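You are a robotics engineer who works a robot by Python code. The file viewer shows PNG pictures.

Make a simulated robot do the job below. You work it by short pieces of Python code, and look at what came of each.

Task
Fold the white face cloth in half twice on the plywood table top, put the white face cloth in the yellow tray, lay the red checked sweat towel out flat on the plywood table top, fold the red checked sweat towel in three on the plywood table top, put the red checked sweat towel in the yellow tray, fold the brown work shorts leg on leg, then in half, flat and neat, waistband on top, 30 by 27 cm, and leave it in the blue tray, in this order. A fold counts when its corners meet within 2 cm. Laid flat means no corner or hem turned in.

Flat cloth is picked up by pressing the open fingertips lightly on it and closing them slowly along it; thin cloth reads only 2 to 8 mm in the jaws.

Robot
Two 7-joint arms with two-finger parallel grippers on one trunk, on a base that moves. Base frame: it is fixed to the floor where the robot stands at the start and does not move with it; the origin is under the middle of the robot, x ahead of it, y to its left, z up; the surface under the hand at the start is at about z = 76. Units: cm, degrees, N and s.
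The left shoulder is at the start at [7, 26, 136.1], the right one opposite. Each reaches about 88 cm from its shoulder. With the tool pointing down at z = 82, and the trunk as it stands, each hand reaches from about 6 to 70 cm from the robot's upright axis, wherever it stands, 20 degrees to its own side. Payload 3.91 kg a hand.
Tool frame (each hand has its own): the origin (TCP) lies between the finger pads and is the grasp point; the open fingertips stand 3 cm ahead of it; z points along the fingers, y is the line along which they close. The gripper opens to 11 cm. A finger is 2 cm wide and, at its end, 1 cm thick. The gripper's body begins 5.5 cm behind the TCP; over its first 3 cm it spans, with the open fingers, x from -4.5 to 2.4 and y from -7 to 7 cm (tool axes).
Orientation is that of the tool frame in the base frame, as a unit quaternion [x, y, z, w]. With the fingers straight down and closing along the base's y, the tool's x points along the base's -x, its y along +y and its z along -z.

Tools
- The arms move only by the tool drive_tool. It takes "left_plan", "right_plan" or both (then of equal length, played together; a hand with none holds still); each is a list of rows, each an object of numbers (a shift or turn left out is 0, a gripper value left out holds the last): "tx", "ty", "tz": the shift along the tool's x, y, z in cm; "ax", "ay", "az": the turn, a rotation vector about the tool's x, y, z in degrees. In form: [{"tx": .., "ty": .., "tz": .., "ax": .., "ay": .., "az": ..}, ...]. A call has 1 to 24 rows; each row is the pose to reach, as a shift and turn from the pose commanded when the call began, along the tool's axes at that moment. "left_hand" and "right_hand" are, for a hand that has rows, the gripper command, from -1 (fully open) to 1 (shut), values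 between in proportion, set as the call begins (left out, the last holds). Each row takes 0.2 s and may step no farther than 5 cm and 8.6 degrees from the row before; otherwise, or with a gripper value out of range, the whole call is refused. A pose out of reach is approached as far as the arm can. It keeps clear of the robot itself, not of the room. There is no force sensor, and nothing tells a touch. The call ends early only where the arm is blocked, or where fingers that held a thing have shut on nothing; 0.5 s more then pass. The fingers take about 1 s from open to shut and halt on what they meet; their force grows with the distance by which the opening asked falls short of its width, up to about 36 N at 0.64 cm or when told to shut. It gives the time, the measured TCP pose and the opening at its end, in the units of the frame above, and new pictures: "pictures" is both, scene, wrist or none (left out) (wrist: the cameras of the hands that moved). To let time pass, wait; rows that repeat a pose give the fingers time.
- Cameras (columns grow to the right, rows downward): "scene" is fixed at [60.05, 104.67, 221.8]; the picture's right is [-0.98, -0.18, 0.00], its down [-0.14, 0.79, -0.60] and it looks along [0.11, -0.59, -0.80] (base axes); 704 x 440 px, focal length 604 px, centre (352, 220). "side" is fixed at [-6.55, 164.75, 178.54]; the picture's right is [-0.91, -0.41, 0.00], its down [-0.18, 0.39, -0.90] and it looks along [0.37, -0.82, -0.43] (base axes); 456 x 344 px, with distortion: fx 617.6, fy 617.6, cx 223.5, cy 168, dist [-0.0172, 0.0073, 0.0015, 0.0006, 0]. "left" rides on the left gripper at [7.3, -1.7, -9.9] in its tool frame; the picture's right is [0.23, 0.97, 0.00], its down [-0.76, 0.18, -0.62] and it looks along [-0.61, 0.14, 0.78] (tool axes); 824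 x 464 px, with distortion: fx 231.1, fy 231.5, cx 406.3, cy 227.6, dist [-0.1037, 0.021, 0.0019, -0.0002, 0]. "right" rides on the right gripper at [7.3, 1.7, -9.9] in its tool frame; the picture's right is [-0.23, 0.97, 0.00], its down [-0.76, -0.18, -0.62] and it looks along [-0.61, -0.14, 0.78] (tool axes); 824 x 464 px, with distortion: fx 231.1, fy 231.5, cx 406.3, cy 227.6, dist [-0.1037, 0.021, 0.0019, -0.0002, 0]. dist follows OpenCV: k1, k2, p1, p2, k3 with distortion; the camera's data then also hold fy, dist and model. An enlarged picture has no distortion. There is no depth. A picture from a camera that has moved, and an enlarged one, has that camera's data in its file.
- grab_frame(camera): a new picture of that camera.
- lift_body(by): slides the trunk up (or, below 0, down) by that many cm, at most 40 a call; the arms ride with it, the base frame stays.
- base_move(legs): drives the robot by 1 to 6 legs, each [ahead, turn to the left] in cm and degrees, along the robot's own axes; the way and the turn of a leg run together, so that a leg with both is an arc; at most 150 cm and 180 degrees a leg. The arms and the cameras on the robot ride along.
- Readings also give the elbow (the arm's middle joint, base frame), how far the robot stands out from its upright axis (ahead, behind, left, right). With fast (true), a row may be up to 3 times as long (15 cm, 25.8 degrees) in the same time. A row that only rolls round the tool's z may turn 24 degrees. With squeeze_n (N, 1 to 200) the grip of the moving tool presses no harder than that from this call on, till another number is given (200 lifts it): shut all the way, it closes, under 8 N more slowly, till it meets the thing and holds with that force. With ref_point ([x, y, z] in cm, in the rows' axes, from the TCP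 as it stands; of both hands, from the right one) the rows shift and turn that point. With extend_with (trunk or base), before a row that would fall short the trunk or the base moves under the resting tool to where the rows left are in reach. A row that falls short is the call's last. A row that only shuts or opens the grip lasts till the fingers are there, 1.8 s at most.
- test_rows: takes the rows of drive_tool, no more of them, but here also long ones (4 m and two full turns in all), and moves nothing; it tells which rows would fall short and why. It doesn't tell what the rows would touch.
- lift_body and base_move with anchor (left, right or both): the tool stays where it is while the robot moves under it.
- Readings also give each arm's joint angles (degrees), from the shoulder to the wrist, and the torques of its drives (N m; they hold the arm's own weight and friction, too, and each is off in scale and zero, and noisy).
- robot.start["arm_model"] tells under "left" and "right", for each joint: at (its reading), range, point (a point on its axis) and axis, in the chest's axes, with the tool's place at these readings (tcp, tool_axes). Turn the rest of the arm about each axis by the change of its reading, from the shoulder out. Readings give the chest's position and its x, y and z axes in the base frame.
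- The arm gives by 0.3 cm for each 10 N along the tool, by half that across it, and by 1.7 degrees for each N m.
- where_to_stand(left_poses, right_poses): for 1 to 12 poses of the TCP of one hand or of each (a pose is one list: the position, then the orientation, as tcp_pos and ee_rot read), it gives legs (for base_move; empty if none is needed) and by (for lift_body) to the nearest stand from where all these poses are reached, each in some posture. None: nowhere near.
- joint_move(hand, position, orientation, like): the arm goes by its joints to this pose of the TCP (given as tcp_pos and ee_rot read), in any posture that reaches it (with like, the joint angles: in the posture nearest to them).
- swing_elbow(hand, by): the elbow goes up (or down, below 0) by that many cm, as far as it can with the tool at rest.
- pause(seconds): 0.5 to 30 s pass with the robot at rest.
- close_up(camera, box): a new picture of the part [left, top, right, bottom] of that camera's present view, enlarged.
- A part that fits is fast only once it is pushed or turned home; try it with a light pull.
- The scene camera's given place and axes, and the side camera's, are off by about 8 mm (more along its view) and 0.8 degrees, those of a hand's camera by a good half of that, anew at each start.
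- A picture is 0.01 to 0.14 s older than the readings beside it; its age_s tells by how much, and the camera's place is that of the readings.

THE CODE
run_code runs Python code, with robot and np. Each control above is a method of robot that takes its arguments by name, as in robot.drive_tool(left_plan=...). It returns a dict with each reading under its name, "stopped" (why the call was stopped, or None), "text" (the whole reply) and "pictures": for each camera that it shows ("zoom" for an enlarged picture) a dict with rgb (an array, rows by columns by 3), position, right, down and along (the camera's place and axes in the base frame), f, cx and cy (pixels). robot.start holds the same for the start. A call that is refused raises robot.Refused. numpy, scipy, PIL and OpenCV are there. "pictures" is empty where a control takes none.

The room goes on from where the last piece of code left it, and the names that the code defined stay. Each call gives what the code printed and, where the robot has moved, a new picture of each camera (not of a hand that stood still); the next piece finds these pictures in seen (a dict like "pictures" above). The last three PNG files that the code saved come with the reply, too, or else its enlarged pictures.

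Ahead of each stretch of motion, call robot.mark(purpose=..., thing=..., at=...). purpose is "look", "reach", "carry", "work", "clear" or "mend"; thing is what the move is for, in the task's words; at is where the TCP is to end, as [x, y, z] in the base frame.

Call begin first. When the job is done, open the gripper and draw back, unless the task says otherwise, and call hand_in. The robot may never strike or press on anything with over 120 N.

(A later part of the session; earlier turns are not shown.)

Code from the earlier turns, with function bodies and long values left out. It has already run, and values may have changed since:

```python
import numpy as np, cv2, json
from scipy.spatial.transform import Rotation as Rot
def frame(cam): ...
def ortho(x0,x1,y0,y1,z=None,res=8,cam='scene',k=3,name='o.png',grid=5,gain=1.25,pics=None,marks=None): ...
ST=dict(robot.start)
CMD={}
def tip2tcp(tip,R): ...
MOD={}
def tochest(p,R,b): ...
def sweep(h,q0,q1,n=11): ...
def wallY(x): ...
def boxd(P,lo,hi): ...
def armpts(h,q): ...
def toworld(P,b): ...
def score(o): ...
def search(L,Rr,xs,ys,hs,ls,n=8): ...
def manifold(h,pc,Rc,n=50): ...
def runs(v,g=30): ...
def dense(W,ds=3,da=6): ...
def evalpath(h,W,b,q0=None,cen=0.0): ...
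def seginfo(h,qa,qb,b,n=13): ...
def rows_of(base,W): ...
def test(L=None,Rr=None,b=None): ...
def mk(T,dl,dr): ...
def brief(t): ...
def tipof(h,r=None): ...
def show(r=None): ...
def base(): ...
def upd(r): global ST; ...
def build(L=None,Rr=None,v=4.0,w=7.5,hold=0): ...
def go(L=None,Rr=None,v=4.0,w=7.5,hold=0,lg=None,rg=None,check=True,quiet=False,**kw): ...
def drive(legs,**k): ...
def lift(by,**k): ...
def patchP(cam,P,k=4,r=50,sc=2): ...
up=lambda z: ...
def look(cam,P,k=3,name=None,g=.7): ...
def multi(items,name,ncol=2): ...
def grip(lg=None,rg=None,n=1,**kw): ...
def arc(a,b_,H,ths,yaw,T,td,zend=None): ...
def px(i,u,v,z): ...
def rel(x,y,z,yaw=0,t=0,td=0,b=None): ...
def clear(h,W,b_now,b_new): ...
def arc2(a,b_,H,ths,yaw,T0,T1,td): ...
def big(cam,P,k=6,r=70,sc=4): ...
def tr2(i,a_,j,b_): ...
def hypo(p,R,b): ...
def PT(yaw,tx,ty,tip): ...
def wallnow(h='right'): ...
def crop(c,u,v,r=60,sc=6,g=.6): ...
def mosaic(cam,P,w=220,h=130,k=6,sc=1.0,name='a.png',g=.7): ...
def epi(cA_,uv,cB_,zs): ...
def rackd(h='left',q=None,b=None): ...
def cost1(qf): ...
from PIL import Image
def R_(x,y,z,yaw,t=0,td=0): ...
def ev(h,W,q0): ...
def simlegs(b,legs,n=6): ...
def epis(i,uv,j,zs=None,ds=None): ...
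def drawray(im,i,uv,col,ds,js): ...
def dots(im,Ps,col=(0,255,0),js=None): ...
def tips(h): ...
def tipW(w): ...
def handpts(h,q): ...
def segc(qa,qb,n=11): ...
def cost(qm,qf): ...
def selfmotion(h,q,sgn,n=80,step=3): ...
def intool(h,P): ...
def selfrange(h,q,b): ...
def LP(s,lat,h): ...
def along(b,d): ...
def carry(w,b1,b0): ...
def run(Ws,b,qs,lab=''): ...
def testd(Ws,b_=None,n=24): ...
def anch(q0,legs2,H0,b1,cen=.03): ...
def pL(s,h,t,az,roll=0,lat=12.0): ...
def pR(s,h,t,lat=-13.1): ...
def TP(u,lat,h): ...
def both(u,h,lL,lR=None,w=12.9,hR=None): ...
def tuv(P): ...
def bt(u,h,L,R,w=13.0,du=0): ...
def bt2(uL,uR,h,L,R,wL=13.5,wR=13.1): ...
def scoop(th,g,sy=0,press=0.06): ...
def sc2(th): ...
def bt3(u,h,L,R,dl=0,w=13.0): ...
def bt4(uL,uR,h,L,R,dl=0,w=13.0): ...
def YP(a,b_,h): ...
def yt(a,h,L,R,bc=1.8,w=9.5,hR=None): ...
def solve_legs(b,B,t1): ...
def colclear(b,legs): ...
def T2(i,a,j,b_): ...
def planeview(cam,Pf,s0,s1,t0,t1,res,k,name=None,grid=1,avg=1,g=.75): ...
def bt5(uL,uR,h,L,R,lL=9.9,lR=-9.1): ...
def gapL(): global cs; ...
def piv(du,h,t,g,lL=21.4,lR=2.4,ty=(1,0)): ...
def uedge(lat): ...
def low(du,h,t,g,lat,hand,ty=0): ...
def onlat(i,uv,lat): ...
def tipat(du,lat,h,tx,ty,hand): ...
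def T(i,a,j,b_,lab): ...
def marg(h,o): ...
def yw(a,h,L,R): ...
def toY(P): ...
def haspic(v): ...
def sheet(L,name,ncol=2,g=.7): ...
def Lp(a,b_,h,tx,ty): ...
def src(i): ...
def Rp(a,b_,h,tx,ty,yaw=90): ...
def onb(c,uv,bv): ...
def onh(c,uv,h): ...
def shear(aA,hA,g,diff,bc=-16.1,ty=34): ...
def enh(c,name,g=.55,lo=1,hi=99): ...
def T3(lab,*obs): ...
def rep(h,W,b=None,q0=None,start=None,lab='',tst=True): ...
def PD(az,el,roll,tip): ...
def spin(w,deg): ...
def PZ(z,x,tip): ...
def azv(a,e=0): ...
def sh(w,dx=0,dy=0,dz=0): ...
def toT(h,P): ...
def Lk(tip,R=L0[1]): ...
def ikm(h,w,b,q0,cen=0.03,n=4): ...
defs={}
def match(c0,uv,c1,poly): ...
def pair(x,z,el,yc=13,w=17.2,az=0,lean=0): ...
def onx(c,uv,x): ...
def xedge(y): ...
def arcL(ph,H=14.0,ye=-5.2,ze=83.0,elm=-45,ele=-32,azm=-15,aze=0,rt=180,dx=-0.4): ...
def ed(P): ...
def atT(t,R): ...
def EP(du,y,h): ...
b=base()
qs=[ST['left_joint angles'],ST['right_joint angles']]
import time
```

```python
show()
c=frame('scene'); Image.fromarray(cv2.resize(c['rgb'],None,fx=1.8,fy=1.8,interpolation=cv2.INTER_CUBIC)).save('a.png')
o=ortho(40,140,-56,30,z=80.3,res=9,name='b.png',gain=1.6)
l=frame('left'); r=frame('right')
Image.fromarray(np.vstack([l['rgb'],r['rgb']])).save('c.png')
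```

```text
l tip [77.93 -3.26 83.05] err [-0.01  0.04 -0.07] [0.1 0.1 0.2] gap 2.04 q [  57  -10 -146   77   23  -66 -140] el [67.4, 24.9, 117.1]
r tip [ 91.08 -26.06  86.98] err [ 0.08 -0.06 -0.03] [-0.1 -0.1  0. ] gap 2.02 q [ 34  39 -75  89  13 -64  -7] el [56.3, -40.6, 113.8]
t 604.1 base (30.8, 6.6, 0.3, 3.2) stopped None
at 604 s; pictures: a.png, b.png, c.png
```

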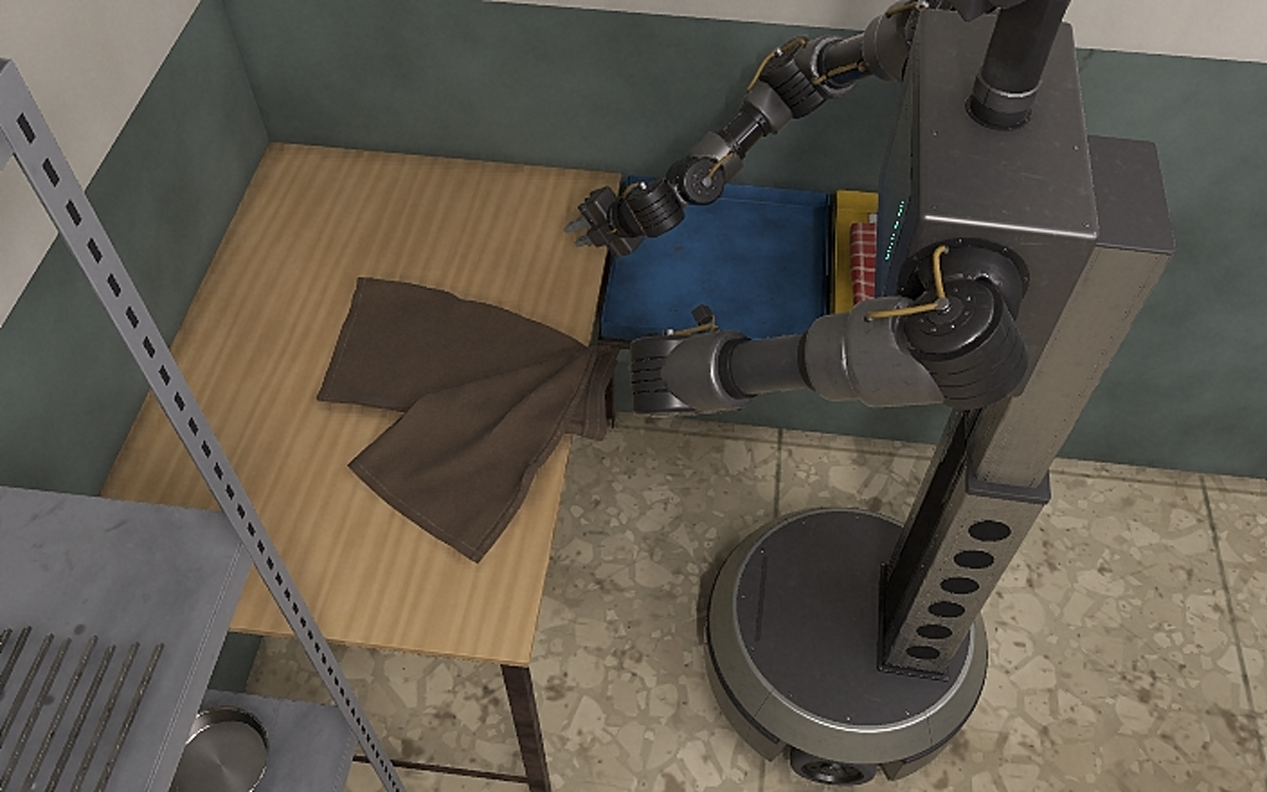

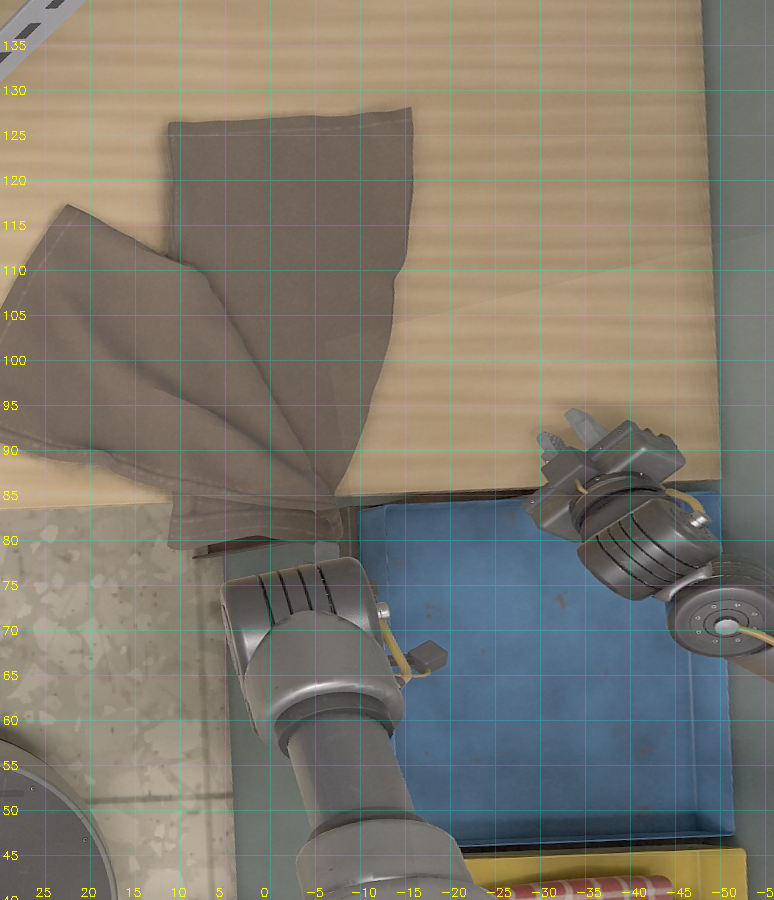

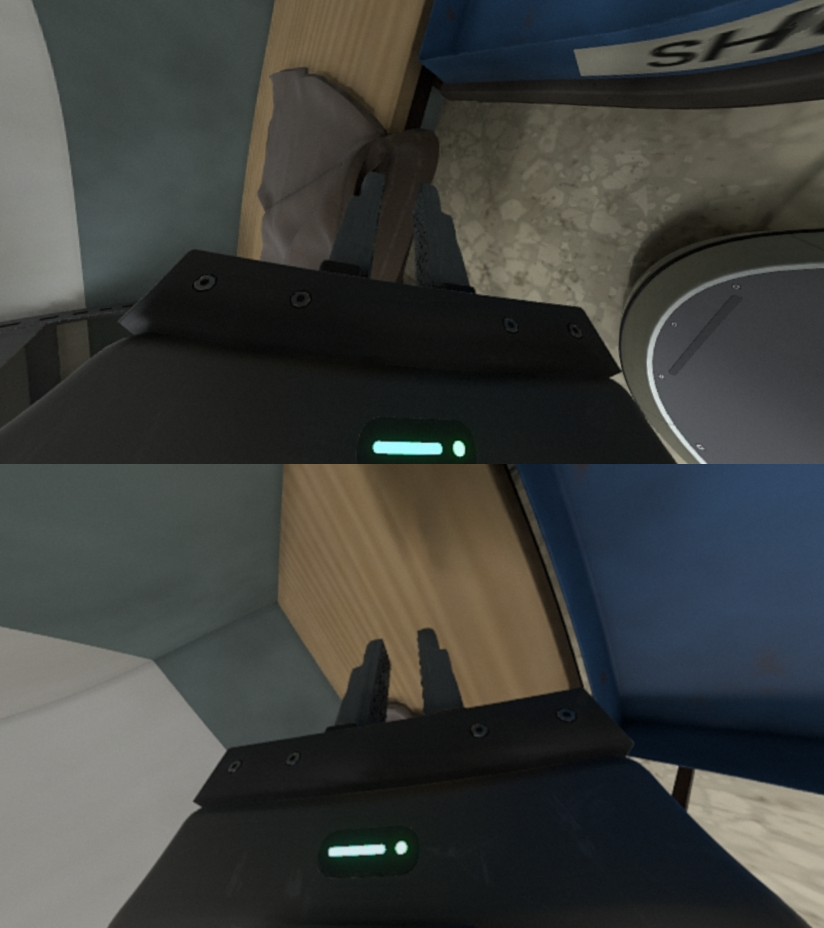

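```python
N=len(HIST) if 'HIST' in globals() else None
print(N)
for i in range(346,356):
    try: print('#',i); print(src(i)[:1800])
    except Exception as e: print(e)
cs=multi([('scene',EP(-3,1,-1),6),('side',EP(-3,1,-1),5),('left',EP(-4,-5,-1),3)],'a.png')
```

```text
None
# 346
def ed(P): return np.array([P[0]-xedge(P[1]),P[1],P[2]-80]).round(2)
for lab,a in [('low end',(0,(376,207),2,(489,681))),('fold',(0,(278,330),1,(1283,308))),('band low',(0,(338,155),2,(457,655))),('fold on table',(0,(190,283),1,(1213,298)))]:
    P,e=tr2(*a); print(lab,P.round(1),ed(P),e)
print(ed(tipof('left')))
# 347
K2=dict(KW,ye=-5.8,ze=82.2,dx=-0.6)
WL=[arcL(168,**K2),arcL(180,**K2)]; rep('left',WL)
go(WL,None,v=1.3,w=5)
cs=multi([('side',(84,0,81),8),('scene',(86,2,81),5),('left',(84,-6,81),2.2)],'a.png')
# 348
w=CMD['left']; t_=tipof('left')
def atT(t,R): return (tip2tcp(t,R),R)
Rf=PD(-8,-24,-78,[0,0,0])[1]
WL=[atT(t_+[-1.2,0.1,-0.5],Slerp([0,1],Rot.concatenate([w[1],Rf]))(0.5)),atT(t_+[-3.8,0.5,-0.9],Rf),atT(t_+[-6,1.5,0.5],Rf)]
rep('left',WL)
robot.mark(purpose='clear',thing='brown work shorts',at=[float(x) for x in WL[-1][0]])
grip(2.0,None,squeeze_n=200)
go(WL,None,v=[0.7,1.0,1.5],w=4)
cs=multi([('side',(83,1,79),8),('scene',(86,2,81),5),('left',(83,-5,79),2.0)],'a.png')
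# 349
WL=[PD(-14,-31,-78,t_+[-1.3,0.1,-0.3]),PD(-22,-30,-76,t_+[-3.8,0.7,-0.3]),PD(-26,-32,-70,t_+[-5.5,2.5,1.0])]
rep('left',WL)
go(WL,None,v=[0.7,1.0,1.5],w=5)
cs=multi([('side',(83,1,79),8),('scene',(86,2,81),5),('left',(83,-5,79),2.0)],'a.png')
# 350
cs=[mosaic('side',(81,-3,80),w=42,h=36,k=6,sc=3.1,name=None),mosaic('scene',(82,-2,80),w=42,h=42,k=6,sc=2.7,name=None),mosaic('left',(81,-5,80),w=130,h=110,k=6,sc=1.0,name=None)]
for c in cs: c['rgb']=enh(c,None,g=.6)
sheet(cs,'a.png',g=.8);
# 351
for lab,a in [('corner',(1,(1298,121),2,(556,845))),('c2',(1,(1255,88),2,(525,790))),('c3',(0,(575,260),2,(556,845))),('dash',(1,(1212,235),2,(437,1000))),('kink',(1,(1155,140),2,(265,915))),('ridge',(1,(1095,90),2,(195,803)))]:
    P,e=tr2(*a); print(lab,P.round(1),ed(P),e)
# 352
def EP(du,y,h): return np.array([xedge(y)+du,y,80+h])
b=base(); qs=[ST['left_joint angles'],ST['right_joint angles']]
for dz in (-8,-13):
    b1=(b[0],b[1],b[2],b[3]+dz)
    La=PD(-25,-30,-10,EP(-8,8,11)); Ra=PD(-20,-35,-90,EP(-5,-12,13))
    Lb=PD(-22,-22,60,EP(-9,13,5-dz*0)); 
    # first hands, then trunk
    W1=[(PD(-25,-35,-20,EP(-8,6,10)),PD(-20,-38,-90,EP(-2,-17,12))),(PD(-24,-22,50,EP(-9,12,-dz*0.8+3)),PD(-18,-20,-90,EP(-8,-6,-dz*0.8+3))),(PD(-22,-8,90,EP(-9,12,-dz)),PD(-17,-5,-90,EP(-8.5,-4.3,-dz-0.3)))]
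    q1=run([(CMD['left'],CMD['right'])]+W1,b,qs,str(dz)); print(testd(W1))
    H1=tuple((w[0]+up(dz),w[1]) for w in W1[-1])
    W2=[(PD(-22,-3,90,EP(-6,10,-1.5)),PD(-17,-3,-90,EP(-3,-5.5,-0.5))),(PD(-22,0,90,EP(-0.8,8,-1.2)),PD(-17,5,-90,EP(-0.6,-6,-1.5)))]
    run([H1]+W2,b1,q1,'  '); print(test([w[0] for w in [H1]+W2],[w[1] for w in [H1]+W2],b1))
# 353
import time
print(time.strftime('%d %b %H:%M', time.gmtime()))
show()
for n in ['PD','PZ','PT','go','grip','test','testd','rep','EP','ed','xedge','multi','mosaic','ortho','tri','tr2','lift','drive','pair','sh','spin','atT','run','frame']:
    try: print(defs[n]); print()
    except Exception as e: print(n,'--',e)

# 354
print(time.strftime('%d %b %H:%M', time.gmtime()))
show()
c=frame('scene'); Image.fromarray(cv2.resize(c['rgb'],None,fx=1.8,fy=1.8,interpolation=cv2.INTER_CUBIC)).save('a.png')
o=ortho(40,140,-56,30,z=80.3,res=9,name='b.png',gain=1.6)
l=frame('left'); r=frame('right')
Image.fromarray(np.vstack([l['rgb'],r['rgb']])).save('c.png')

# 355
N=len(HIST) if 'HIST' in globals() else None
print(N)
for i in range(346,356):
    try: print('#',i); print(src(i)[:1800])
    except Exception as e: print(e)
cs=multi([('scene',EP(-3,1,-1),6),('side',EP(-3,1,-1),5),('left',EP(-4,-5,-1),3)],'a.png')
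at 604 s; pictures: a.png
```

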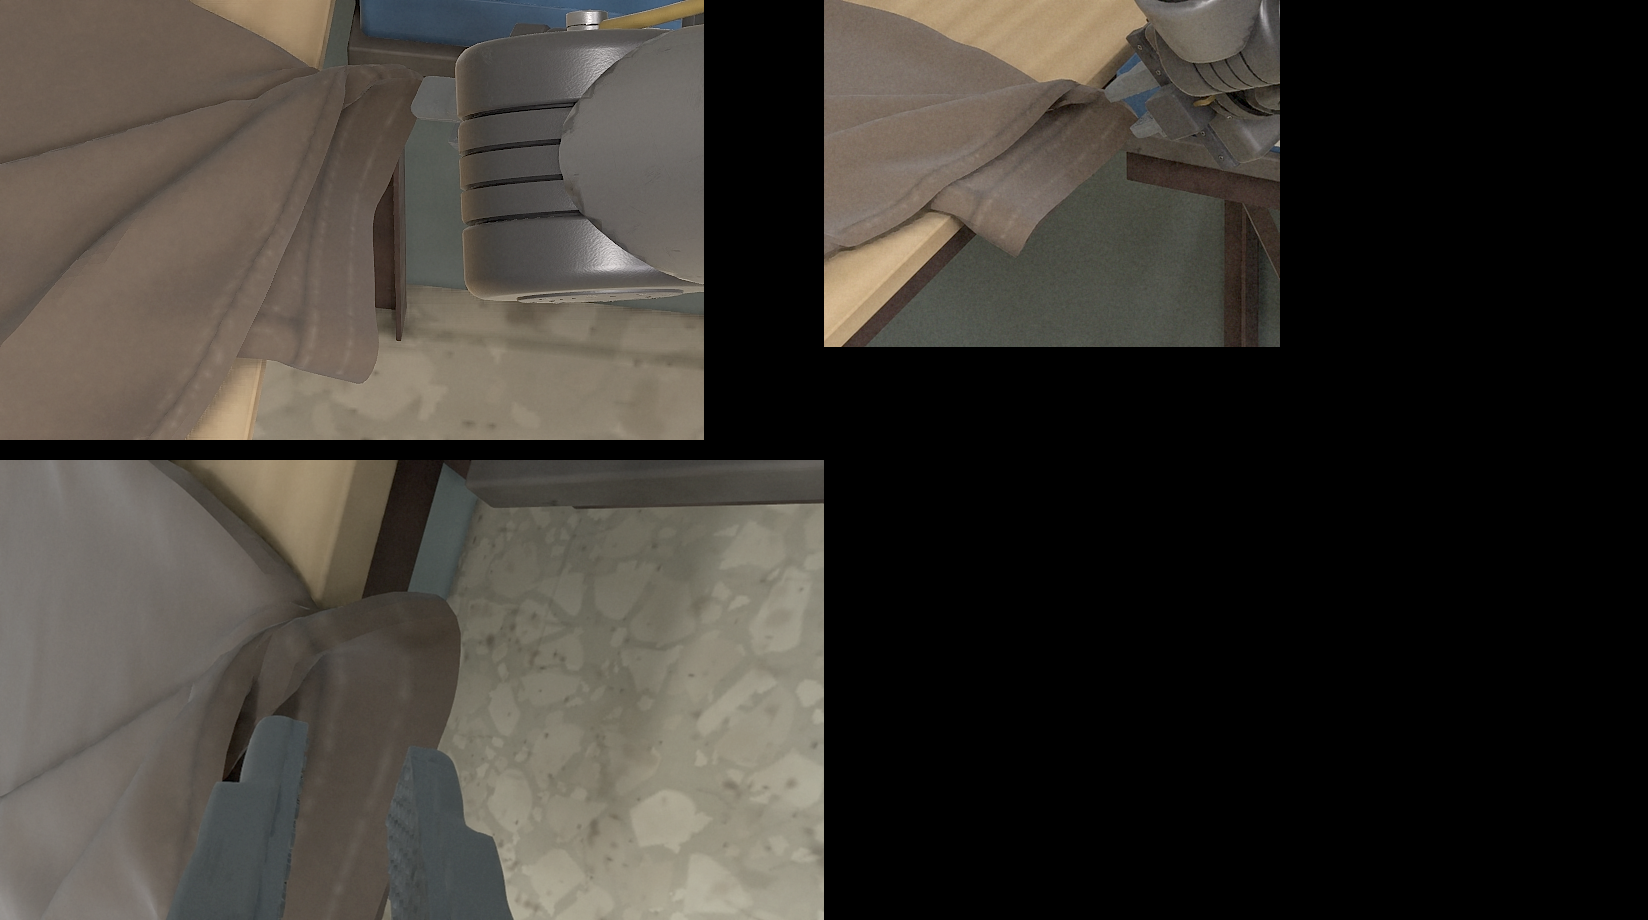

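```python
def fkb(h,Q):
    m=MOD[h]; n=len(Q); R=np.tile(np.eye(3),(n,1,1)); t=np.zeros((n,3)); A=[];P=[]
    for i in range(7):
        A.append(R@m['ax'][i]); P.append(R@m['pt'][i]+t)
        th=np.radians(Q[:,i]-m['at'][i])[:,None,None]; K=m['K'][i]; Ri=np.eye(3)+np.sin(th)*K+(1-np.cos(th))*(K@K)
        t=np.einsum('nij,nj->ni',R,m['pt'][i]-Ri@m['pt'][i])+t; R=R@Ri
    return R@m['tcp']+t,R@m['R'],np.stack(A,1),np.stack(P,1)
def ikb(h,p,Rm,Q,it=25):
    lo,hi=MOD[h]['rng'].T; lo=lo.copy(); hi=hi.copy(); lo[6]=-400; hi[6]=400; Q=Q.copy()
    for k in range(it):
        pp,RR,A,P=fkb(h,Q)
        e=np.c_[p-pp,20*Rot.from_matrix(Rm@RR.transpose(0,2,1)).as_rotvec()]
        J=np.concatenate([np.cross(A,pp[:,None]-P),20*A],2).transpose(0,2,1)
        dq=np.degrees(np.einsum('nji,nj->ni',J,np.linalg.solve(J@J.transpose(0,2,1)+2*np.eye(6),e[...,None])[...,0]))
        dq*=np.minimum(1,25/np.maximum(np.abs(dq).max(1),1e-9))[:,None]; Q=np.clip(Q+dq,lo,hi)
    Q[:,6]=(Q[:,6]+180)%360-180
    return Q,np.linalg.norm(e,axis=1)
def allpost(h,w,b,n=150,seed=0):
    r_=np.random.default_rng(seed); lo,hi=MOD[h]['rng'].T
    Q=lo+(hi-lo)*r_.random((n,7)); Q[:,0]=r_.uniform(-20,120,n); Q[:,1]=r_.uniform(-20,70,n); Q[:,3]=r_.uniform(40,120,n)
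    pc,Rc=tochest(*w,b); Q,e=ikb(h,pc,Rc.as_matrix(),Q); Q=Q[(e<.2)&(Q[:,1]<95)]
    if not len(Q): return np.zeros((0,14))
    p,R,A,P=fkb(h,Q)
    pts=np.stack([P[:,2]+(P[:,3]-P[:,2])*t for t in(.5,.75,1)]+[P[:,3]+(P[:,4]-P[:,3])*t for t in(.33,.66,1)]+[P[:,5],P[:,6]],1)
    body=boxd(pts.reshape(-1,3),np.array([-20,-17,-18]),np.array([13.5,17,20])).reshape(len(Q),-1).min(1)
    W=toworld(pts.reshape(-1,3),b).reshape(len(Q),-1,3); wall=(W[...,1]-wallY(W[...,0])).min(1)
    mg=np.minimum(Q-lo,hi-Q).min(1)
    sc=np.minimum(np.minimum(mg,(body-5)*4),(wall-8)*3)
    return np.c_[Q,sc,mg,body,wall,W[:,2]]
def best(h,w,b,side=None):
    X=allpost(h,w,b)
    if side is not None and len(X): X=X[np.sign(X[:,2])==side]
    return X[np.argmax(X[:,7])].round().astype(int) if len(X) else np.r_[[0]*7,-99,[0]*6]
def HB(azn,el,psi,roll,tip):
    R=Rot.from_euler('z',azn,degrees=True)*Rot.from_euler('y',-el,degrees=True)*PD(psi,0,roll,[0,0,0])[1]
    return tip2tcp(tip,R),R
t0=time.time()
for b in [(30.8,6.6,0,-10),(30.8,6.6,-20,-10),(25,15,-15,-10),(30,20,-25,-10)]:
    for el in (0,-20):
        print(b,el,'L',best('left',HB(2.4,el,-15,90,EP(-1,8,0)),b),'\n        R',best('right',HB(2.4,el,-17 if el==0 else 0,-90,EP(-2,-6,0)),b))
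print(time.time()-t0)
```

```text
(30.8, 6.6, 0, -10) 0 L [  8   6 -67  78  53   1 -72  28  29  12  64  44  34  89] 
        R [  1  -2 -51  76  66   5 -79  18  18   9  36  40 -16  88]
(30.8, 6.6, 0, -10) -20 L [ 12  10 -68  94  50 -30 -74  33  33  13  64  46  36  89] 
        R [  1  13 -51 102  48 -28 -85  36  36  15  28  40 -26  89]
(30.8, 6.6, -20, -10) 0 L [ -9  10 -42  92  51   7 -80  33  33  14  64  44  34  89] 
        R [ 11 -11 -69  57  63   2 -71   4  12   6  37  40 -14  90]
(30.8, 6.6, -20, -10) -20 L [ -9  12 -42 107  49 -23 -85  35  35  15  64  45  35  89] 
        R [ 30   9 -93  86  52 -39 -60  32  32  13  24  45 -29  93]
(25, 15, -15, -10) 0 L [ 12   2 -62  69  61  -2 -69  22  23  10  64  47  35  89] 
        R [ 22   1 -75  57  65 -11 -57  18  19  10  40  40 -13  91]
(25, 15, -15, -10) -20 L [ 14   7 -61  87  57 -31 -73  27  27  12  64  49  37  90] 
        R [ 36  21 -89  85  41 -37 -45  43  43  18  26  43 -28  97]
(30, 20, -25, -10) 0 L [  3  -2 -53  74  65   4 -78  19  19  10  64  49  36  89] 
        R [ 22   4 -80  63  61  -9 -57  22  23  11  41  39 -12  91]
(30, 20, -25, -10) -20 L [  3   1 -51  92  64 -23 -87  20  20  10  64  50  37  88] 
        R [ 38  21 -93  87  35 -33 -43  44  44  18  28  41 -26  97]
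0.426483154296875
at 604 s; pictures: none, as the robot has not moved
```

```python
def key2(azn,psiL,psiR,cx=65,cy=-32):
    n=azv(azn) if False else np.array([np.cos(np.radians(azn)),np.sin(np.radians(azn)),0]); l=np.array([-n[1],n[0],0]); C=np.array([cx,cy,0])
    out=[]
    for s,z,el in[(-24,106,-60),(-6,103,-65),(12,101,-65),(0,92,-50),(-10,79.5,-40)]:
        out.append((HB(azn,el,psiL,90,C+n*s+l*12.3+[0,0,z]),HB(azn,el,psiR,-90,C+n*s-l*2.2+[0,0,z])))
    return out
res=[]
t0=time.time()
for psiL,psiR in[(-15,0)]:
    K=key2(-88,psiL,psiR)
    for bx in(30,38,46,54):
        for by in(7,15,23):
            for hd in(-35,-55,-75):
                for dz in(0,-10):
                    b=(bx,by,hd,dz)
                    sl=[best('left',k[0],b,-1)[7] for k in K]; sr=[best('right',k[1],b)[7] for k in K]
                    res.append((min(sl+sr),b,sl,sr))
res.sort(key=lambda r:-r[0])
for r in res[:25]: print(r[0],r[1],np.array(r[2]),np.array(r[3]))
print(time.time()-t0)
```

```text
-5 (46, 23, -55, -10) [ 5 37  3 38 49] [-5 18 18  9  2]
-99 (30, 7, -35, 0) [ 23  38 -99  37  47] [-99   2   8   2   5]
-99 (30, 7, -35, -10) [20 35  5 40 54] [-99   4  10   0 -99]
-99 (30, 7, -55, 0) [ 7 35 21 51 60] [-99 -99  10   6   0]
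-99 (30, 7, -55, -10) [ 2 31 21 40 41] [-99 -99  10 -99   1]
-99 (30, 7, -75, 0) [-99  19  21  36  50] [-99 -99 -99 -99 -99]
-99 (30, 7, -75, -10) [-99  13  21  24  31] [-99 -99 -99 -99 -99]
-99 (30, 15, -35, 0) [ 34  27 -99  20  33] [-99  13  16   6   9]
-99 (30, 15, -35, -10) [ 31  28 -99  26  42] [ -5  14  10   5 -99]
-99 (30, 15, -55, 0) [16 39 21 55 61] [-99   4  14  13   7]
-99 (30, 15, -55, -10) [11 35 21 49 51] [-99   5  14   1   6]
-99 (30, 15, -75, 0) [-99  31  21  47  56] [-99 -99 -99 -99 -99]
-99 (30, 15, -75, -10) [-99  26  21  36  38] [-99 -99 -99 -99 -99]
-99 (30, 23, -35, 0) [ 41   8 -99 -99 -99] [-2 15 17 11 17]
-99 (30, 23, -35, -10) [ 36  10 -99   4  28] [ 0 12 14  7  1]
-99 (30, 23, -55, 0) [ 27  38 -99  41  50] [-99   8  19  22  11]
-99 (30, 23, -55, -10) [ 23  35 -99  46  59] [-99  10  15   9  13]
-99 (30, 23, -75, 0) [11 38 21 59 66] [-99 -99 -99 -99 -99]
-99 (30, 23, -75, -10) [ 7 33 21 50 47] [-99 -99 -99 -99 -99]
-99 (38, 7, -35, 0) [10 37  4 36 47] [-99  -1   2  -1 -99]
-99 (38, 7, -35, -10) [ 6 36  7 38 47] [-99  -4   6   2 -99]
-99 (38, 7, -55, 0) [-99  26  21  42  51] [-99   1  14 -99   7]
-99 (38, 7, -55, -10) [-99  21  21  31  33] [-99   2  17 -99 -99]
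-99 (38, 7, -75, 0) [-99   8  21  27  42] [-99 -99   6   9 -99]
-99 (38, 7, -75, -10) [-99   2  21  14  22] [-99 -99   0 -99   2]
18.16797423362732
at 604 s; pictures: none, as the robot has not moved
```

```python
def scan(K,bs,top=10):
    res=[]
    for b in bs:
        sl=[best('left',k[0],b,-1)[7] for k in K]; sr=[best('right',k[1],b)[7] for k in K]
        s=np.sort(sl+sr); res.append((s[0]+0.1*s[:4].mean(),b,sl,sr))
    res.sort(key=lambda r:-r[0])
    for r in res[:top]: print(round(r[0]),r[1],np.array(r[2]),np.array(r[3]))
import itertools
for psiL,psiR in[(-10,0),(0,15)]:
    print('opt2',psiL,psiR)
    scan(key2(-88,psiL,psiR),list(itertools.product((44,52,60),(20,27,34),(-50,-65,-80),(0,-10))),6)
def key1(psiL,psiR,azn=0):
    out=[]
    for x,z,el in[(52,119,-40),(62,112,-50),(76,101,-60),(66,92,-50),(55,79.5,-40)]:
        out.append((HB(azn,el,psiL,90,[x,-20,z]),HB(azn,el,psiR,-90,[x,-34.5,z])))
    return out
for psiL,psiR in[(-25,-17)]:
    print('opt1',psiL,psiR)
    scan(key1(psiL,psiR),list(itertools.product((0,8,16,24),(-8,0,8),(-15,-30,-45),(5,-5))),10)
```

```text
opt2 -10 0
7 (60, 34, -80, 0) [ 6 33 14 42 45] [ 8 18 21 36 35]
4 (52, 34, -80, 0) [ 5 35 19 51 54] [ 3 17  5 25 23]
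3 (60, 34, -80, -10) [ 2 29 15 42 45] [ 9 23 19 23 30]
3 (44, 27, -65, -10) [ 3 33 12 46 47] [ 2 16 20 13 13]
1 (52, 34, -80, -10) [ 0 31 21 43 44] [ 7 16  9 22 29]
-1 (52, 27, -65, -10) [ 1 32  8 39 44] [-1 20 19 12 11]
opt2 0 15
6 (60, 34, -80, 0) [ 8 27 11 37 41] [ 5 30 21 46 43]
5 (52, 34, -80, 0) [ 4 27 19 47 50] [10 29 15 34 32]
2 (60, 34, -80, -10) [ 4 23 13 33 46] [ 1 23 21 37 43]
2 (44, 27, -65, -10) [ 1 26 12 40 44] [ 3 24 21 24 26]
1 (52, 34, -80, -10) [ 0 27 20 37 43] [14 24 16 32 37]
1 (44, 34, -80, -10) [ 0 23 22 39 44] [ 8 19  1 22 25]
opt1 -25 -17
15 (0, 0, -15, -5) [15 28 25 33 30] [14 13 21 29 34]
14 (0, -8, -15, -5) [14 31 39 45 41] [15 13 14 22 24]
14 (0, 0, -15, 5) [18 31 20 29 21] [12 22 12 30 33]
7 (8, 8, -30, -5) [ 6 22 37 39 29] [15 19 15 32 40]
6 (0, 8, -15, -5) [11 19  5 20 17] [ 9 15 26 38 42]
6 (8, 8, -15, 5) [12 17 15 19  6] [ 5 19 36 40 43]
3 (8, 0, -15, 5) [ 6 22 30 32 21] [ 2 14 28 31 35]
2 (8, 8, -30, 5) [ 1 22 40 38 22] [17 24  9 33 38]
2 (8, 0, -30, -5) [ 1 19 37 39 28] [14 17 10 24 32]
2 (8, 8, -15, -5) [ 1 14 17 22 16] [ 1 10 32 38 44]
at 604 s; pictures: none, as the robot has not moved
```

```python
def key3(psiL,psiR,azn=2,elf=-120):
    out=[]
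    for x,z,el in[(100,124,-35),(84,112,-45),(56,101,-70),(68,94,-95),(79,80,elf)]:
        out.append((HB(azn,el,psiL,90,[x,-19.5+(x-65)*0.03,z]),HB(azn,el,psiR,-90,[x,-34+(x-65)*0.03,z])))
    return out
for psiL,psiR,elf in[(-22,-17,-120),(-15,0,-120),(-15,-5,-105)]:
    print('opt1b',psiL,psiR,elf)
    scan(key3(psiL,psiR,elf=elf),list(itertools.product((24,31,38),(0,7,14),(-20,-32,-45),(3,-7))),7)
```

```text
opt1b -22 -17 -120
-101 (24, 7, -32, -7) [27 21  4 30 29] [  9  23  10  13 -99]
-101 (31, 7, -32, 3) [22 13  3 33 25] [ 24  23   5  16 -99]
-101 (31, 14, -45, 3) [18 10  3 35 36] [  5  30  10  12 -99]
-101 (38, 14, -32, 3) [17  8  5 21 16] [ 30  24   5  17 -99]
-101 (24, 0, -32, 3) [29 18  5 38 20] [  8  21   1  10 -99]
-101 (24, 0, -32, -7) [26 18 -3 29 38] [  5  18  10  10 -99]
-101 (31, 7, -45, -7) [13 12  0 20 43] [  1  19  12  10 -99]
opt1b -15 0 -120
-101 (24, 7, -32, -7) [19 17  4 28 15] [ 11  12   0  18 -99]
-101 (31, 14, -45, 3) [12  9  1 29 24] [  3  23   5  16 -99]
-101 (31, 7, -45, -7) [ 9 11  2 25 40] [  4  17   2  16 -99]
-101 (31, 14, -45, -7) [14 13 -2 30 38] [  1  24   8  14 -99]
-101 (38, 14, -32, 3) [11  2  0 16  4] [ 18   9  12  11 -99]
-101 (31, 7, -45, 3) [11  5  0 29 41] [  7  15  -3  14 -99]
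-101 (24, 0, -32, 3) [23 14 -3 33  4] [ 12  14   0  15 -99]
opt1b -15 -5 -105
1 (31, 7, -20, 3) [21 12  2 17  3] [21 19  1  6 20]
0 (38, 14, -32, 3) [11  2  0 16 14] [22  9  9 14  8]
-2 (24, 0, -20, -7) [26 18  3 27 21] [19 13 -2  8 11]
-101 (24, 7, -32, 3) [28 17  5 31 11] [ 13  20   2  21 -99]
-101 (24, 14, -32, -7) [25 14  2 24 11] [  8  23   6  17 -99]
-101 (31, 7, -32, -7) [ 19  14 -99  27  34] [25 11 -4 14  9]
-101 (24, 7, -32, -7) [19 17  4 28 31] [ 10  16   1  19 -99]
at 604 s; pictures: none, as the robot has not moved
```

```python
b=base(); qs=[ST['left_joint angles'],ST['right_joint angles']]
for dz,el in((-10,-12),(-12,-10),(-9,-18)):
    b1=(b[0],b[1],b[2],b[3]+dz)
    W1=[(PD(-25,-35,-20,EP(-9,4,8)),PD(-20,-38,-90,EP(-2,-19,11))),(PD(-24,-27,45,EP(-10,10,10)),PD(-18,-26,-90,EP(-6,-11,12))),(HB(2.4,el,-22,90,EP(-9,11.5,-dz+0.3)),HB(2.4,el,-17,-90,EP(-9,-4.5,-dz+1.2)))]
    q1=run([(CMD['left'],CMD['right'])]+W1,b,qs,str((dz,el))); print(testd(W1)[:200])
    H1=tuple((w[0]+up(dz),w[1]) for w in W1[-1])
    W2=[(HB(2.4,el,-22,90,EP(-0.8,8,-1.2)),HB(2.4,el,-17,-90,EP(-0.6,-6,-1.5)))]
    run([H1]+W2,b1,q1,'  '); print(test([w[0] for w in [H1]+W2],[w[1] for w in [H1]+W2],b1)[:200])
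    print('   best',best('left',W2[0][0],b1),best('right',W2[0][1],b1))
```

```text
(-10, -12) l (0.0, 1, 53, 14) [  3  20 -74  95  50 -10 -70] el [ 41.  43. 103.] rack 45.1
(-10, -12) r (2.0, 0, 12, 16) [  59    1 -145   96    3 -115   54] el [ 69. -18. 118.] rack 
every row is in reach
   l (0.0, 34, 63, 14) [ 11  11 -68  80  41  -9 -64] el [46. 37. 93.] rack 52.8
   r (2.0, 0, 33, 16) [  58    3 -137   81  -17 -105   67] el [ 69. -19. 107.] rack 
every row is in reach
   best [ 15  13 -77  79  47 -13 -58  36  36  14  66  48  38  93] [  4  -2 -52  73  65  -8 -80  18  19  10  36  42 -16  92]
(-12, -10) l (0.0, 1, 53, 14) [  3  20 -74  98  51 -10 -72] el [ 41.  43. 103.] rack 45.1
(-12, -10) r (3.1, 0, 12, 17) [  60    4 -139   99   -9 -115   60] el [ 70. -20. 118.] rack 
every row is in reach
   l (0.0, 33, 63, 14) [ 11  12 -68  83  42 -10 -66] el [46. 38. 91.] rack 52.8
   r (3.1, 0, 32, 17) [  60    3 -138   84  -12 -108   64] el [ 69. -19. 106.] rack 
every row is in reach
   best [ 15  13 -76  82  48 -13 -62  36  36  14  66  48  39  91] [  3  -1 -52  76  65  -7 -82  19  19  10  36  42 -16  90]
(-9, -18) l (0.0, 1, 53, 14) [  4  20 -73  97  47 -17 -68] el [ 41.  43. 103.] rack 45.1
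(-9, -18) r (0.4, 0, 12, 16) [  57    3 -140   97    0 -115   51] el [ 69. -19. 117.] rack 
every row is in reach
   l (0.0, 35, 63, 14) [ 12  12 -68  82  38 -16 -61] el [46. 38. 94.] rack 52.6
   r (0.4, 0, 32, 16) [  58    5 -133   83  -19 -101   63] el [ 69. -20. 108.] rack 
every row is in reach
   best [ 19  14 -82  81  47 -21 -53  37  37  15  66  50  39  95] [  5  -1 -53  75  65 -16 -83  19  19  10  36  43 -16  93]
at 604 s; pictures: scene, side
```

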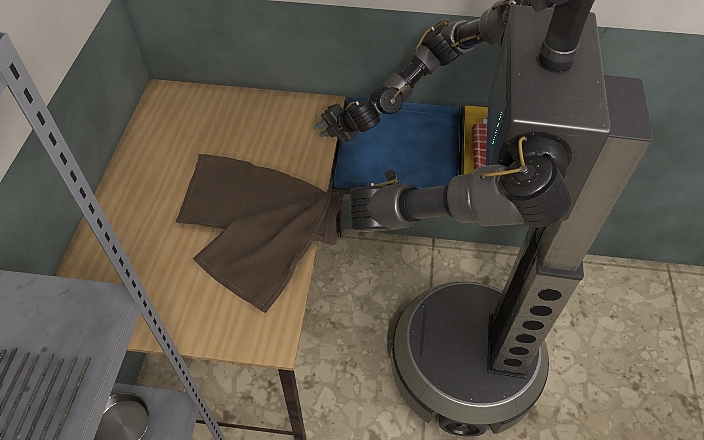

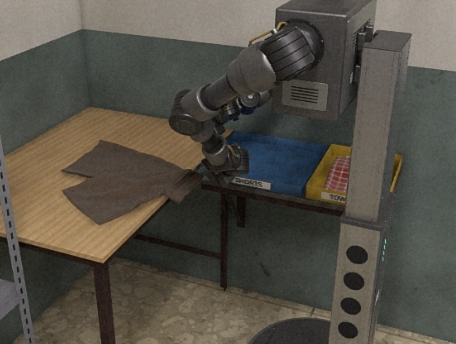

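```python
def fam(h,w,b,n=500):
    X=allpost(h,w,b,n=n); X=X[(X[:,8]>0.5)&(X[:,2]<0)]
    if not len(X): print('none'); return
    X=X[np.argsort(-X[:,2])]; last=None
    for x in X:
        if last is None or np.abs(x[:7]-last[:7]).max()>17: print('   ',x[:7].round().astype(int),'m %d body %d wall %d'%tuple(x[8:11]),x[11:].round().astype(int)); last=x
print('now'); fam('right',CMD['right'],b)
for lab,w,b_ in[('R1',PD(-10,-30,-90,EP(-2,-19,10)),b),('R3',HB(2.4,-12,-17,-90,EP(-9,-4.5,11.2)),b),('R3 low trunk',HB(2.4,-12,-17,-90,EP(-9,-4.5,1.2)),b[:3]+(-6.8,)),('grasp',HB(2.4,-12,-17,-90,EP(-1.5,-6,0)),b[:3]+(-6.8,))]:
    print(lab); fam('right',w,b_)
```

```text
now
    [  7  -4  -1  88  28 -45 -98] m 19 body 9 wall 30 [ 46 -17 102]
    [  8   8 -16  88  31 -50 -80] m 31 body 13 wall 29 [ 46 -24 102]
    [ 11  20 -32  88  31 -55 -62] m 42 body 17 wall 22 [ 48 -31 104]
    [ 18  29 -49  88  27 -60 -41] m 52 body 20 wall 17 [ 50 -36 107]
    [ 26  35 -63  89  20 -63 -23] m 52 body 22 wall 13 [ 53 -39 111]
    [ 34  39 -75  89  12 -65  -6] m 50 body 23 wall 12 [ 56 -41 114]
    [ 44  40 -89  90   2 -66  13] m 49 body 24 wall 11 [ 60 -41 117]
    [  55   39 -103   89   -8  -65   32] m 44 body 25 wall 11 [ 63 -41 121]
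    [  63   36 -116   89  -17  -64   50] m 31 body 25 wall 13 [ 66 -39 124]
    [  71   31 -128   89  -24  -62   67] m 18 body 24 wall 15 [ 69 -37 127]
    [  77   24 -141   88  -29  -58   84] m 5 body 23 wall 19 [ 72 -33 129]
R1
    [ -11   -9   -1  105   15  -32 -101] m 14 body 8 wall 35 [ 34 -14 102]
    [ -8   6 -19 104  30 -35 -89] m 29 body 12 wall 31 [ 35 -23 102]
    [ -2  19 -39 103  44 -40 -79] m 39 body 17 wall 23 [ 39 -30 103]
    [  6  27 -56 102  55 -45 -70] m 29 body 19 wall 18 [ 44 -34 105]
    [ 17  33 -76 101  64 -50 -61] m 19 body 21 wall 15 [ 49 -37 108]
    [ 28  34 -93 100  72 -56 -54] m 12 body 21 wall 14 [ 53 -38 110]
    [  39   34 -111   99   79  -62  -47] m 5 body 22 wall 14 [ 58 -38 113]
    [  69   13 -140   99  -78  -87  132] m 6 body 20 wall 26 [ 72 -26 124]
    [  72   15 -142  102  -60  -87  115] m 5 body 21 wall 24 [ 72 -27 125]
    [  74   17 -145  104  -42  -87  100] m 1 body 22 wall 23 [ 73 -28 127]
R3
    [ -23  -22  -16   94   26   12 -112] m 0 body 3 wall 44 [ 27  -4 106]
    [ -19  -13  -30   93   43    8 -104] m 9 body 5 wall 40 [ 29  -9 104]
    [-12  -5 -45  90  60   1 -96] m 17 body 8 wall 37 [ 32 -14 102]
    [ -2   1 -63  86  78  -9 -88] m 6 body 10 wall 34 [ 38 -18 101]
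R3 low trunk
    [ -23  -22  -16   94   26   12 -112] m 0 body 3 wall 44 [27 -4 96]
    [ -19  -13  -30   93   43    8 -104] m 9 body 5 wall 40 [29 -9 94]
    [-12  -5 -45  90  60   1 -96] m 17 body 8 wall 37 [ 32 -14  92]
    [ -2   1 -63  86  78  -9 -88] m 6 body 10 wall 34 [ 38 -18  91]
grasp
    [ -11  -22  -10   85   24    9 -110] m 0 body 4 wall 43 [34 -5 95]
    [  -8  -13  -26   83   41    5 -100] m 9 body 6 wall 40 [ 36 -10  93]
    [ -1  -4 -43  80  58  -4 -89] m 18 body 8 wall 37 [ 39 -14  92]
    [  6   2 -61  76  72 -14 -80] m 11 body 10 wall 34 [ 44 -18  92]
    [  48    5 -111   77  -69 -114   98] m 0 body 15 wall 32 [ 65 -20 103]
    [  53    6 -121   82  -49 -110   85] m 4 body 16 wall 32 [ 67 -20 105]
    [  57    5 -130   85  -29 -109   73] m 6 body 16 wall 32 [ 68 -20 107]
    [  59    3 -138   86  -11 -108   62] m 7 body 16 wall 32 [ 69 -19 108]
    [  61    1 -146   86    6 -108   51] m 1 body 16 wall 33 [ 70 -18 109]
at 604 s; pictures: none, as the robot has not moved
```

```python
def jpath(h,q0,q1,b,n=8):
    for t in np.linspace(0,1,n+1):
        q=np.array(q0)*(1-t)+np.array(q1)*t; pts,p,R=armpts(h,q); hp=toworld(handpts(h,q),b); w=toworld(pts,b)
        print('  ',toworld(p+R[:,2]*3,b).round(),'hand low %.1f'%hp[:,2].min(),'el',w[2].round(),'wall %.0f'%(w[:,1]-wallY(w[:,0])).min())
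R3=HB(2.4,-12,-17,-90,EP(-8,-4.8,11.2)); L3=HB(2.4,-12,-22,90,EP(-9,11.5,10.5))
qR3=ikm('right',R3,b,[-12,-5,-45,90,60,1,-96],cen=0)[0]; print(qR3.round())
jpath('right',ST['right_joint angles'],qR3,b)
for mid in [PD(-25,-35,-20,EP(-9,4,8))]:
    WL=[mid,PD(-24,-27,45,EP(-10,10,10)),L3]; rep('left',WL)
for az1,el1 in[(-20,-38),(0,-30),(15,-20),(5,-15)]:
    WR=[PD(az1,el1,-90,EP(-3,-20,10)),PD((az1-15)/2,-14,-90,EP(-7,-11,11)),R3]; rep('right',WR,lab=str((az1,el1)))
```

```text
[-11.  -5. -44.  90.  59.   1. -95.]
   [ 91. -26.  87.] hand low 84.9 el [ 56. -41. 114.] wall 12
   [ 90. -18.  86.] hand low 83.4 el [ 55. -38. 111.] wall 15
   [ 89. -11.  86.] hand low 83.2 el [ 53. -34. 108.] wall 18
   [88. -6. 86.] hand low 83.9 el [ 50. -31. 105.] wall 22
   [87. -3. 88.] hand low 85.1 el [ 47. -28. 103.] wall 25
   [85. -1. 89.] hand low 86.3 el [ 44. -24. 102.] wall 29
   [83. -1. 90.] hand low 86.4 el [ 40. -21. 101.] wall 33
   [80. -3. 91.] hand low 86.4 el [ 37. -17. 101.] wall 35
   [77. -5. 91.] hand low 86.4 el [ 33. -14. 102.] wall 38
 l (0.0, 1, 53, 14) [  3  20 -74  96  50 -10 -70] el [ 41.  43. 103.] rack 45.1 every row is in reach
(-20, -38) r (1.4, 0, 12, 16) [  59    1 -143   95    0 -115   56] el [ 69. -18. 118.]  right hand would fall short: row 7, 8, 9, 10 (row 7: the arm would meet the other arm; short by 1.9 cm and 4.0 degrees; the last pose is in reach with
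(0, -30) r (0.0, 6, 10, 10) [ -4   0 -59  87  73  -7 -89] el [ 37. -17. 101.]  right hand would fall short: row 10 (row 10: the arm would meet the other arm; short by 2.4 cm and 3.0 degrees; the last pose is in reach with the tru
(15, -20) r (0.0, 10, 8, 10) [ -3   1 -60  87  74  -8 -89] el [ 37. -17. 101.]  right hand would fall short: row 13 (row 13: the arm would meet the other arm; short by 2.0 cm and 4.0 degrees; the last pose is in reach with the tru
(5, -15) r (0.0, 11, 11, 10) [ -4   0 -58  87  73  -7 -89] el [ 37. -17. 101.]  right hand would fall short: row 12 (row 12: the arm would meet the other arm; short by 2.2 cm and 3.0 degrees; the last pose is in reach with the tru
at 604 s; pictures: scene, side
```

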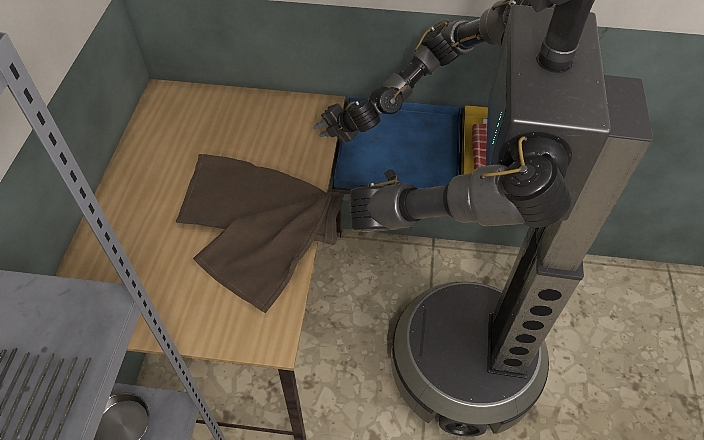

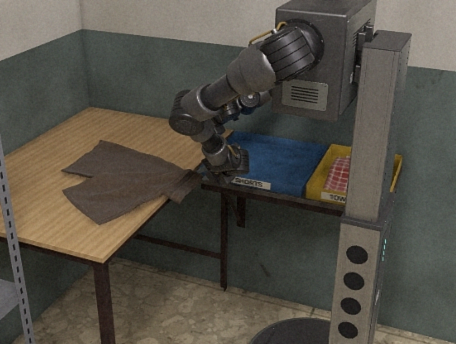

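```python
WL=[PD(-25,-35,-20,EP(-9,4,8)),PD(-24,-24,50,EP(-10,10,10)),L3]
WR=[PD(3,-18,-90,EP(-3,-20,10)),PD(-5,-14,-90,EP(-7,-11,11)),R3]
t=testd(list(zip(WL,WR))); print(t)
assert 'short' not in t
robot.mark(purpose='reach',thing='brown work shorts',at=[float(x) for x in R3[0]+up(-10)])
go(WL[:2],WR[:2],v=3.5,w=8,lg=6.0,rg=3.0)
print(wallnow())
```

```text
every row is in reach
l tip [74.37 10.09 89.97] err [ 0.03  0.09 -0.03] [ 0.3 -0.1 -0. ] gap 6.03 q [  29   22 -111  102   69  -40 -104] el [54.3, 44.0, 107.1]
r tip [ 78.27 -11.04  91.01] err [ 0.04 -0.03  0.  ] [-0.  -0.1 -0.1] gap 3.02 q [ 11  22 -85  95  82 -26 -72] el [45.4, -30.7, 103.9]
t 608.1 base (30.8, 6.7, 0.3, 3.2) stopped None
22.5
at 608 s; pictures: scene, right, left, side
```

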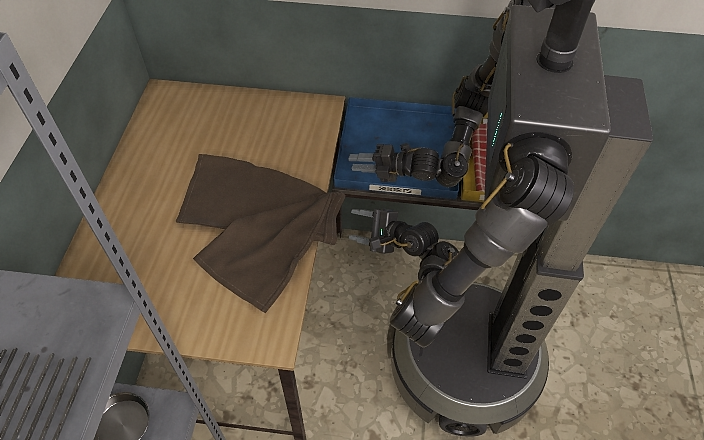

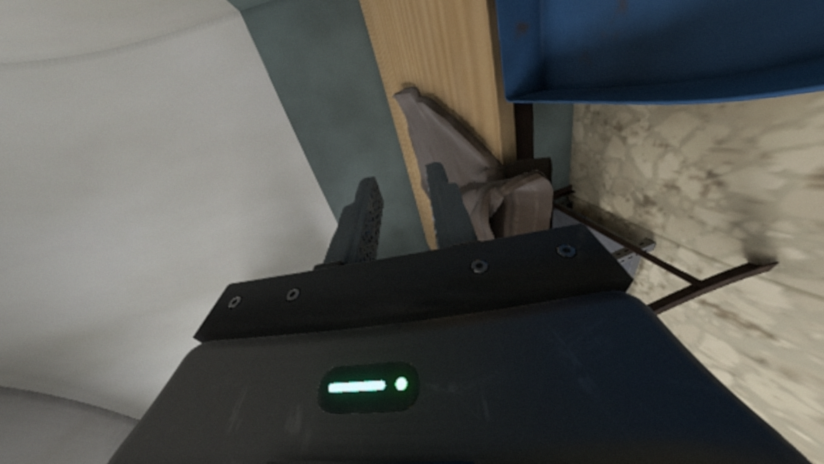

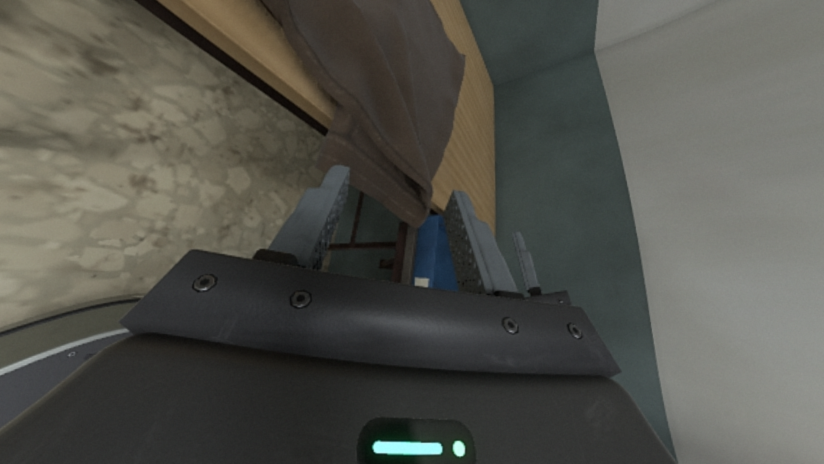

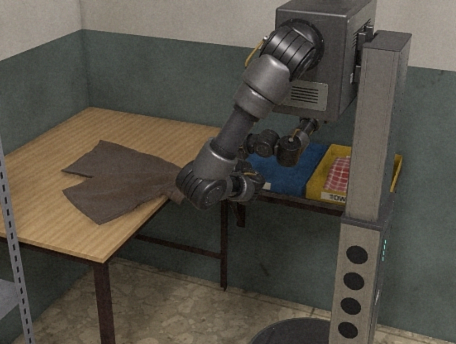

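```python
go([L3],[R3],v=2.5,w=7)
print(wallnow(), ST['right_elbow'])
if ST['right_joint angles'][4]>0:
    lift(-10)
    cs=multi([('right',EP(-3,-6.5,-0.5),2.5),('left',EP(-4,6,-1),2.0),('scene',EP(-3,1,-1),6),('side',EP(-3,1,-1),5)],'a.png')
```

```text
l tip [75.31 11.59 90.44] err [ 0.04  0.09 -0.05] [ 0.1  0.3 -0. ] gap 6.03 q [  20   21 -102   93   71  -21  -60] el [49.3, 43.4, 104.7]
r tip [76.95 -4.82 91.21] err [-0.01 -0.02 -0.01] [-0.  -0.3 -0. ] gap 3.02 q [  2   3 -70  85  83 -14 -85] el [40.5, -18.6, 101.4]
t 610.1 base (30.7, 6.7, 0.3, 3.1) stopped None
34.2 [40.5, -18.6, 101.4]
l tip [75.33 11.56 80.47] err [0. 0. 0.] [0. 0. 0.] gap 6.03 q [  19   21 -100   93   70  -20  -61] el [48.9, 43.4, 94.6]
r tip [77.03 -4.83 81.25] err [0. 0. 0.] [0. 0. 0.] gap 3.02 q [  2   3 -70  85  83 -14 -85] el [40.5, -18.6, 91.4]
t 611.8 base (30.8, 6.7, 0.3, -6.9) stopped None
at 612 s; pictures: scene, right, left, side, a.png
```

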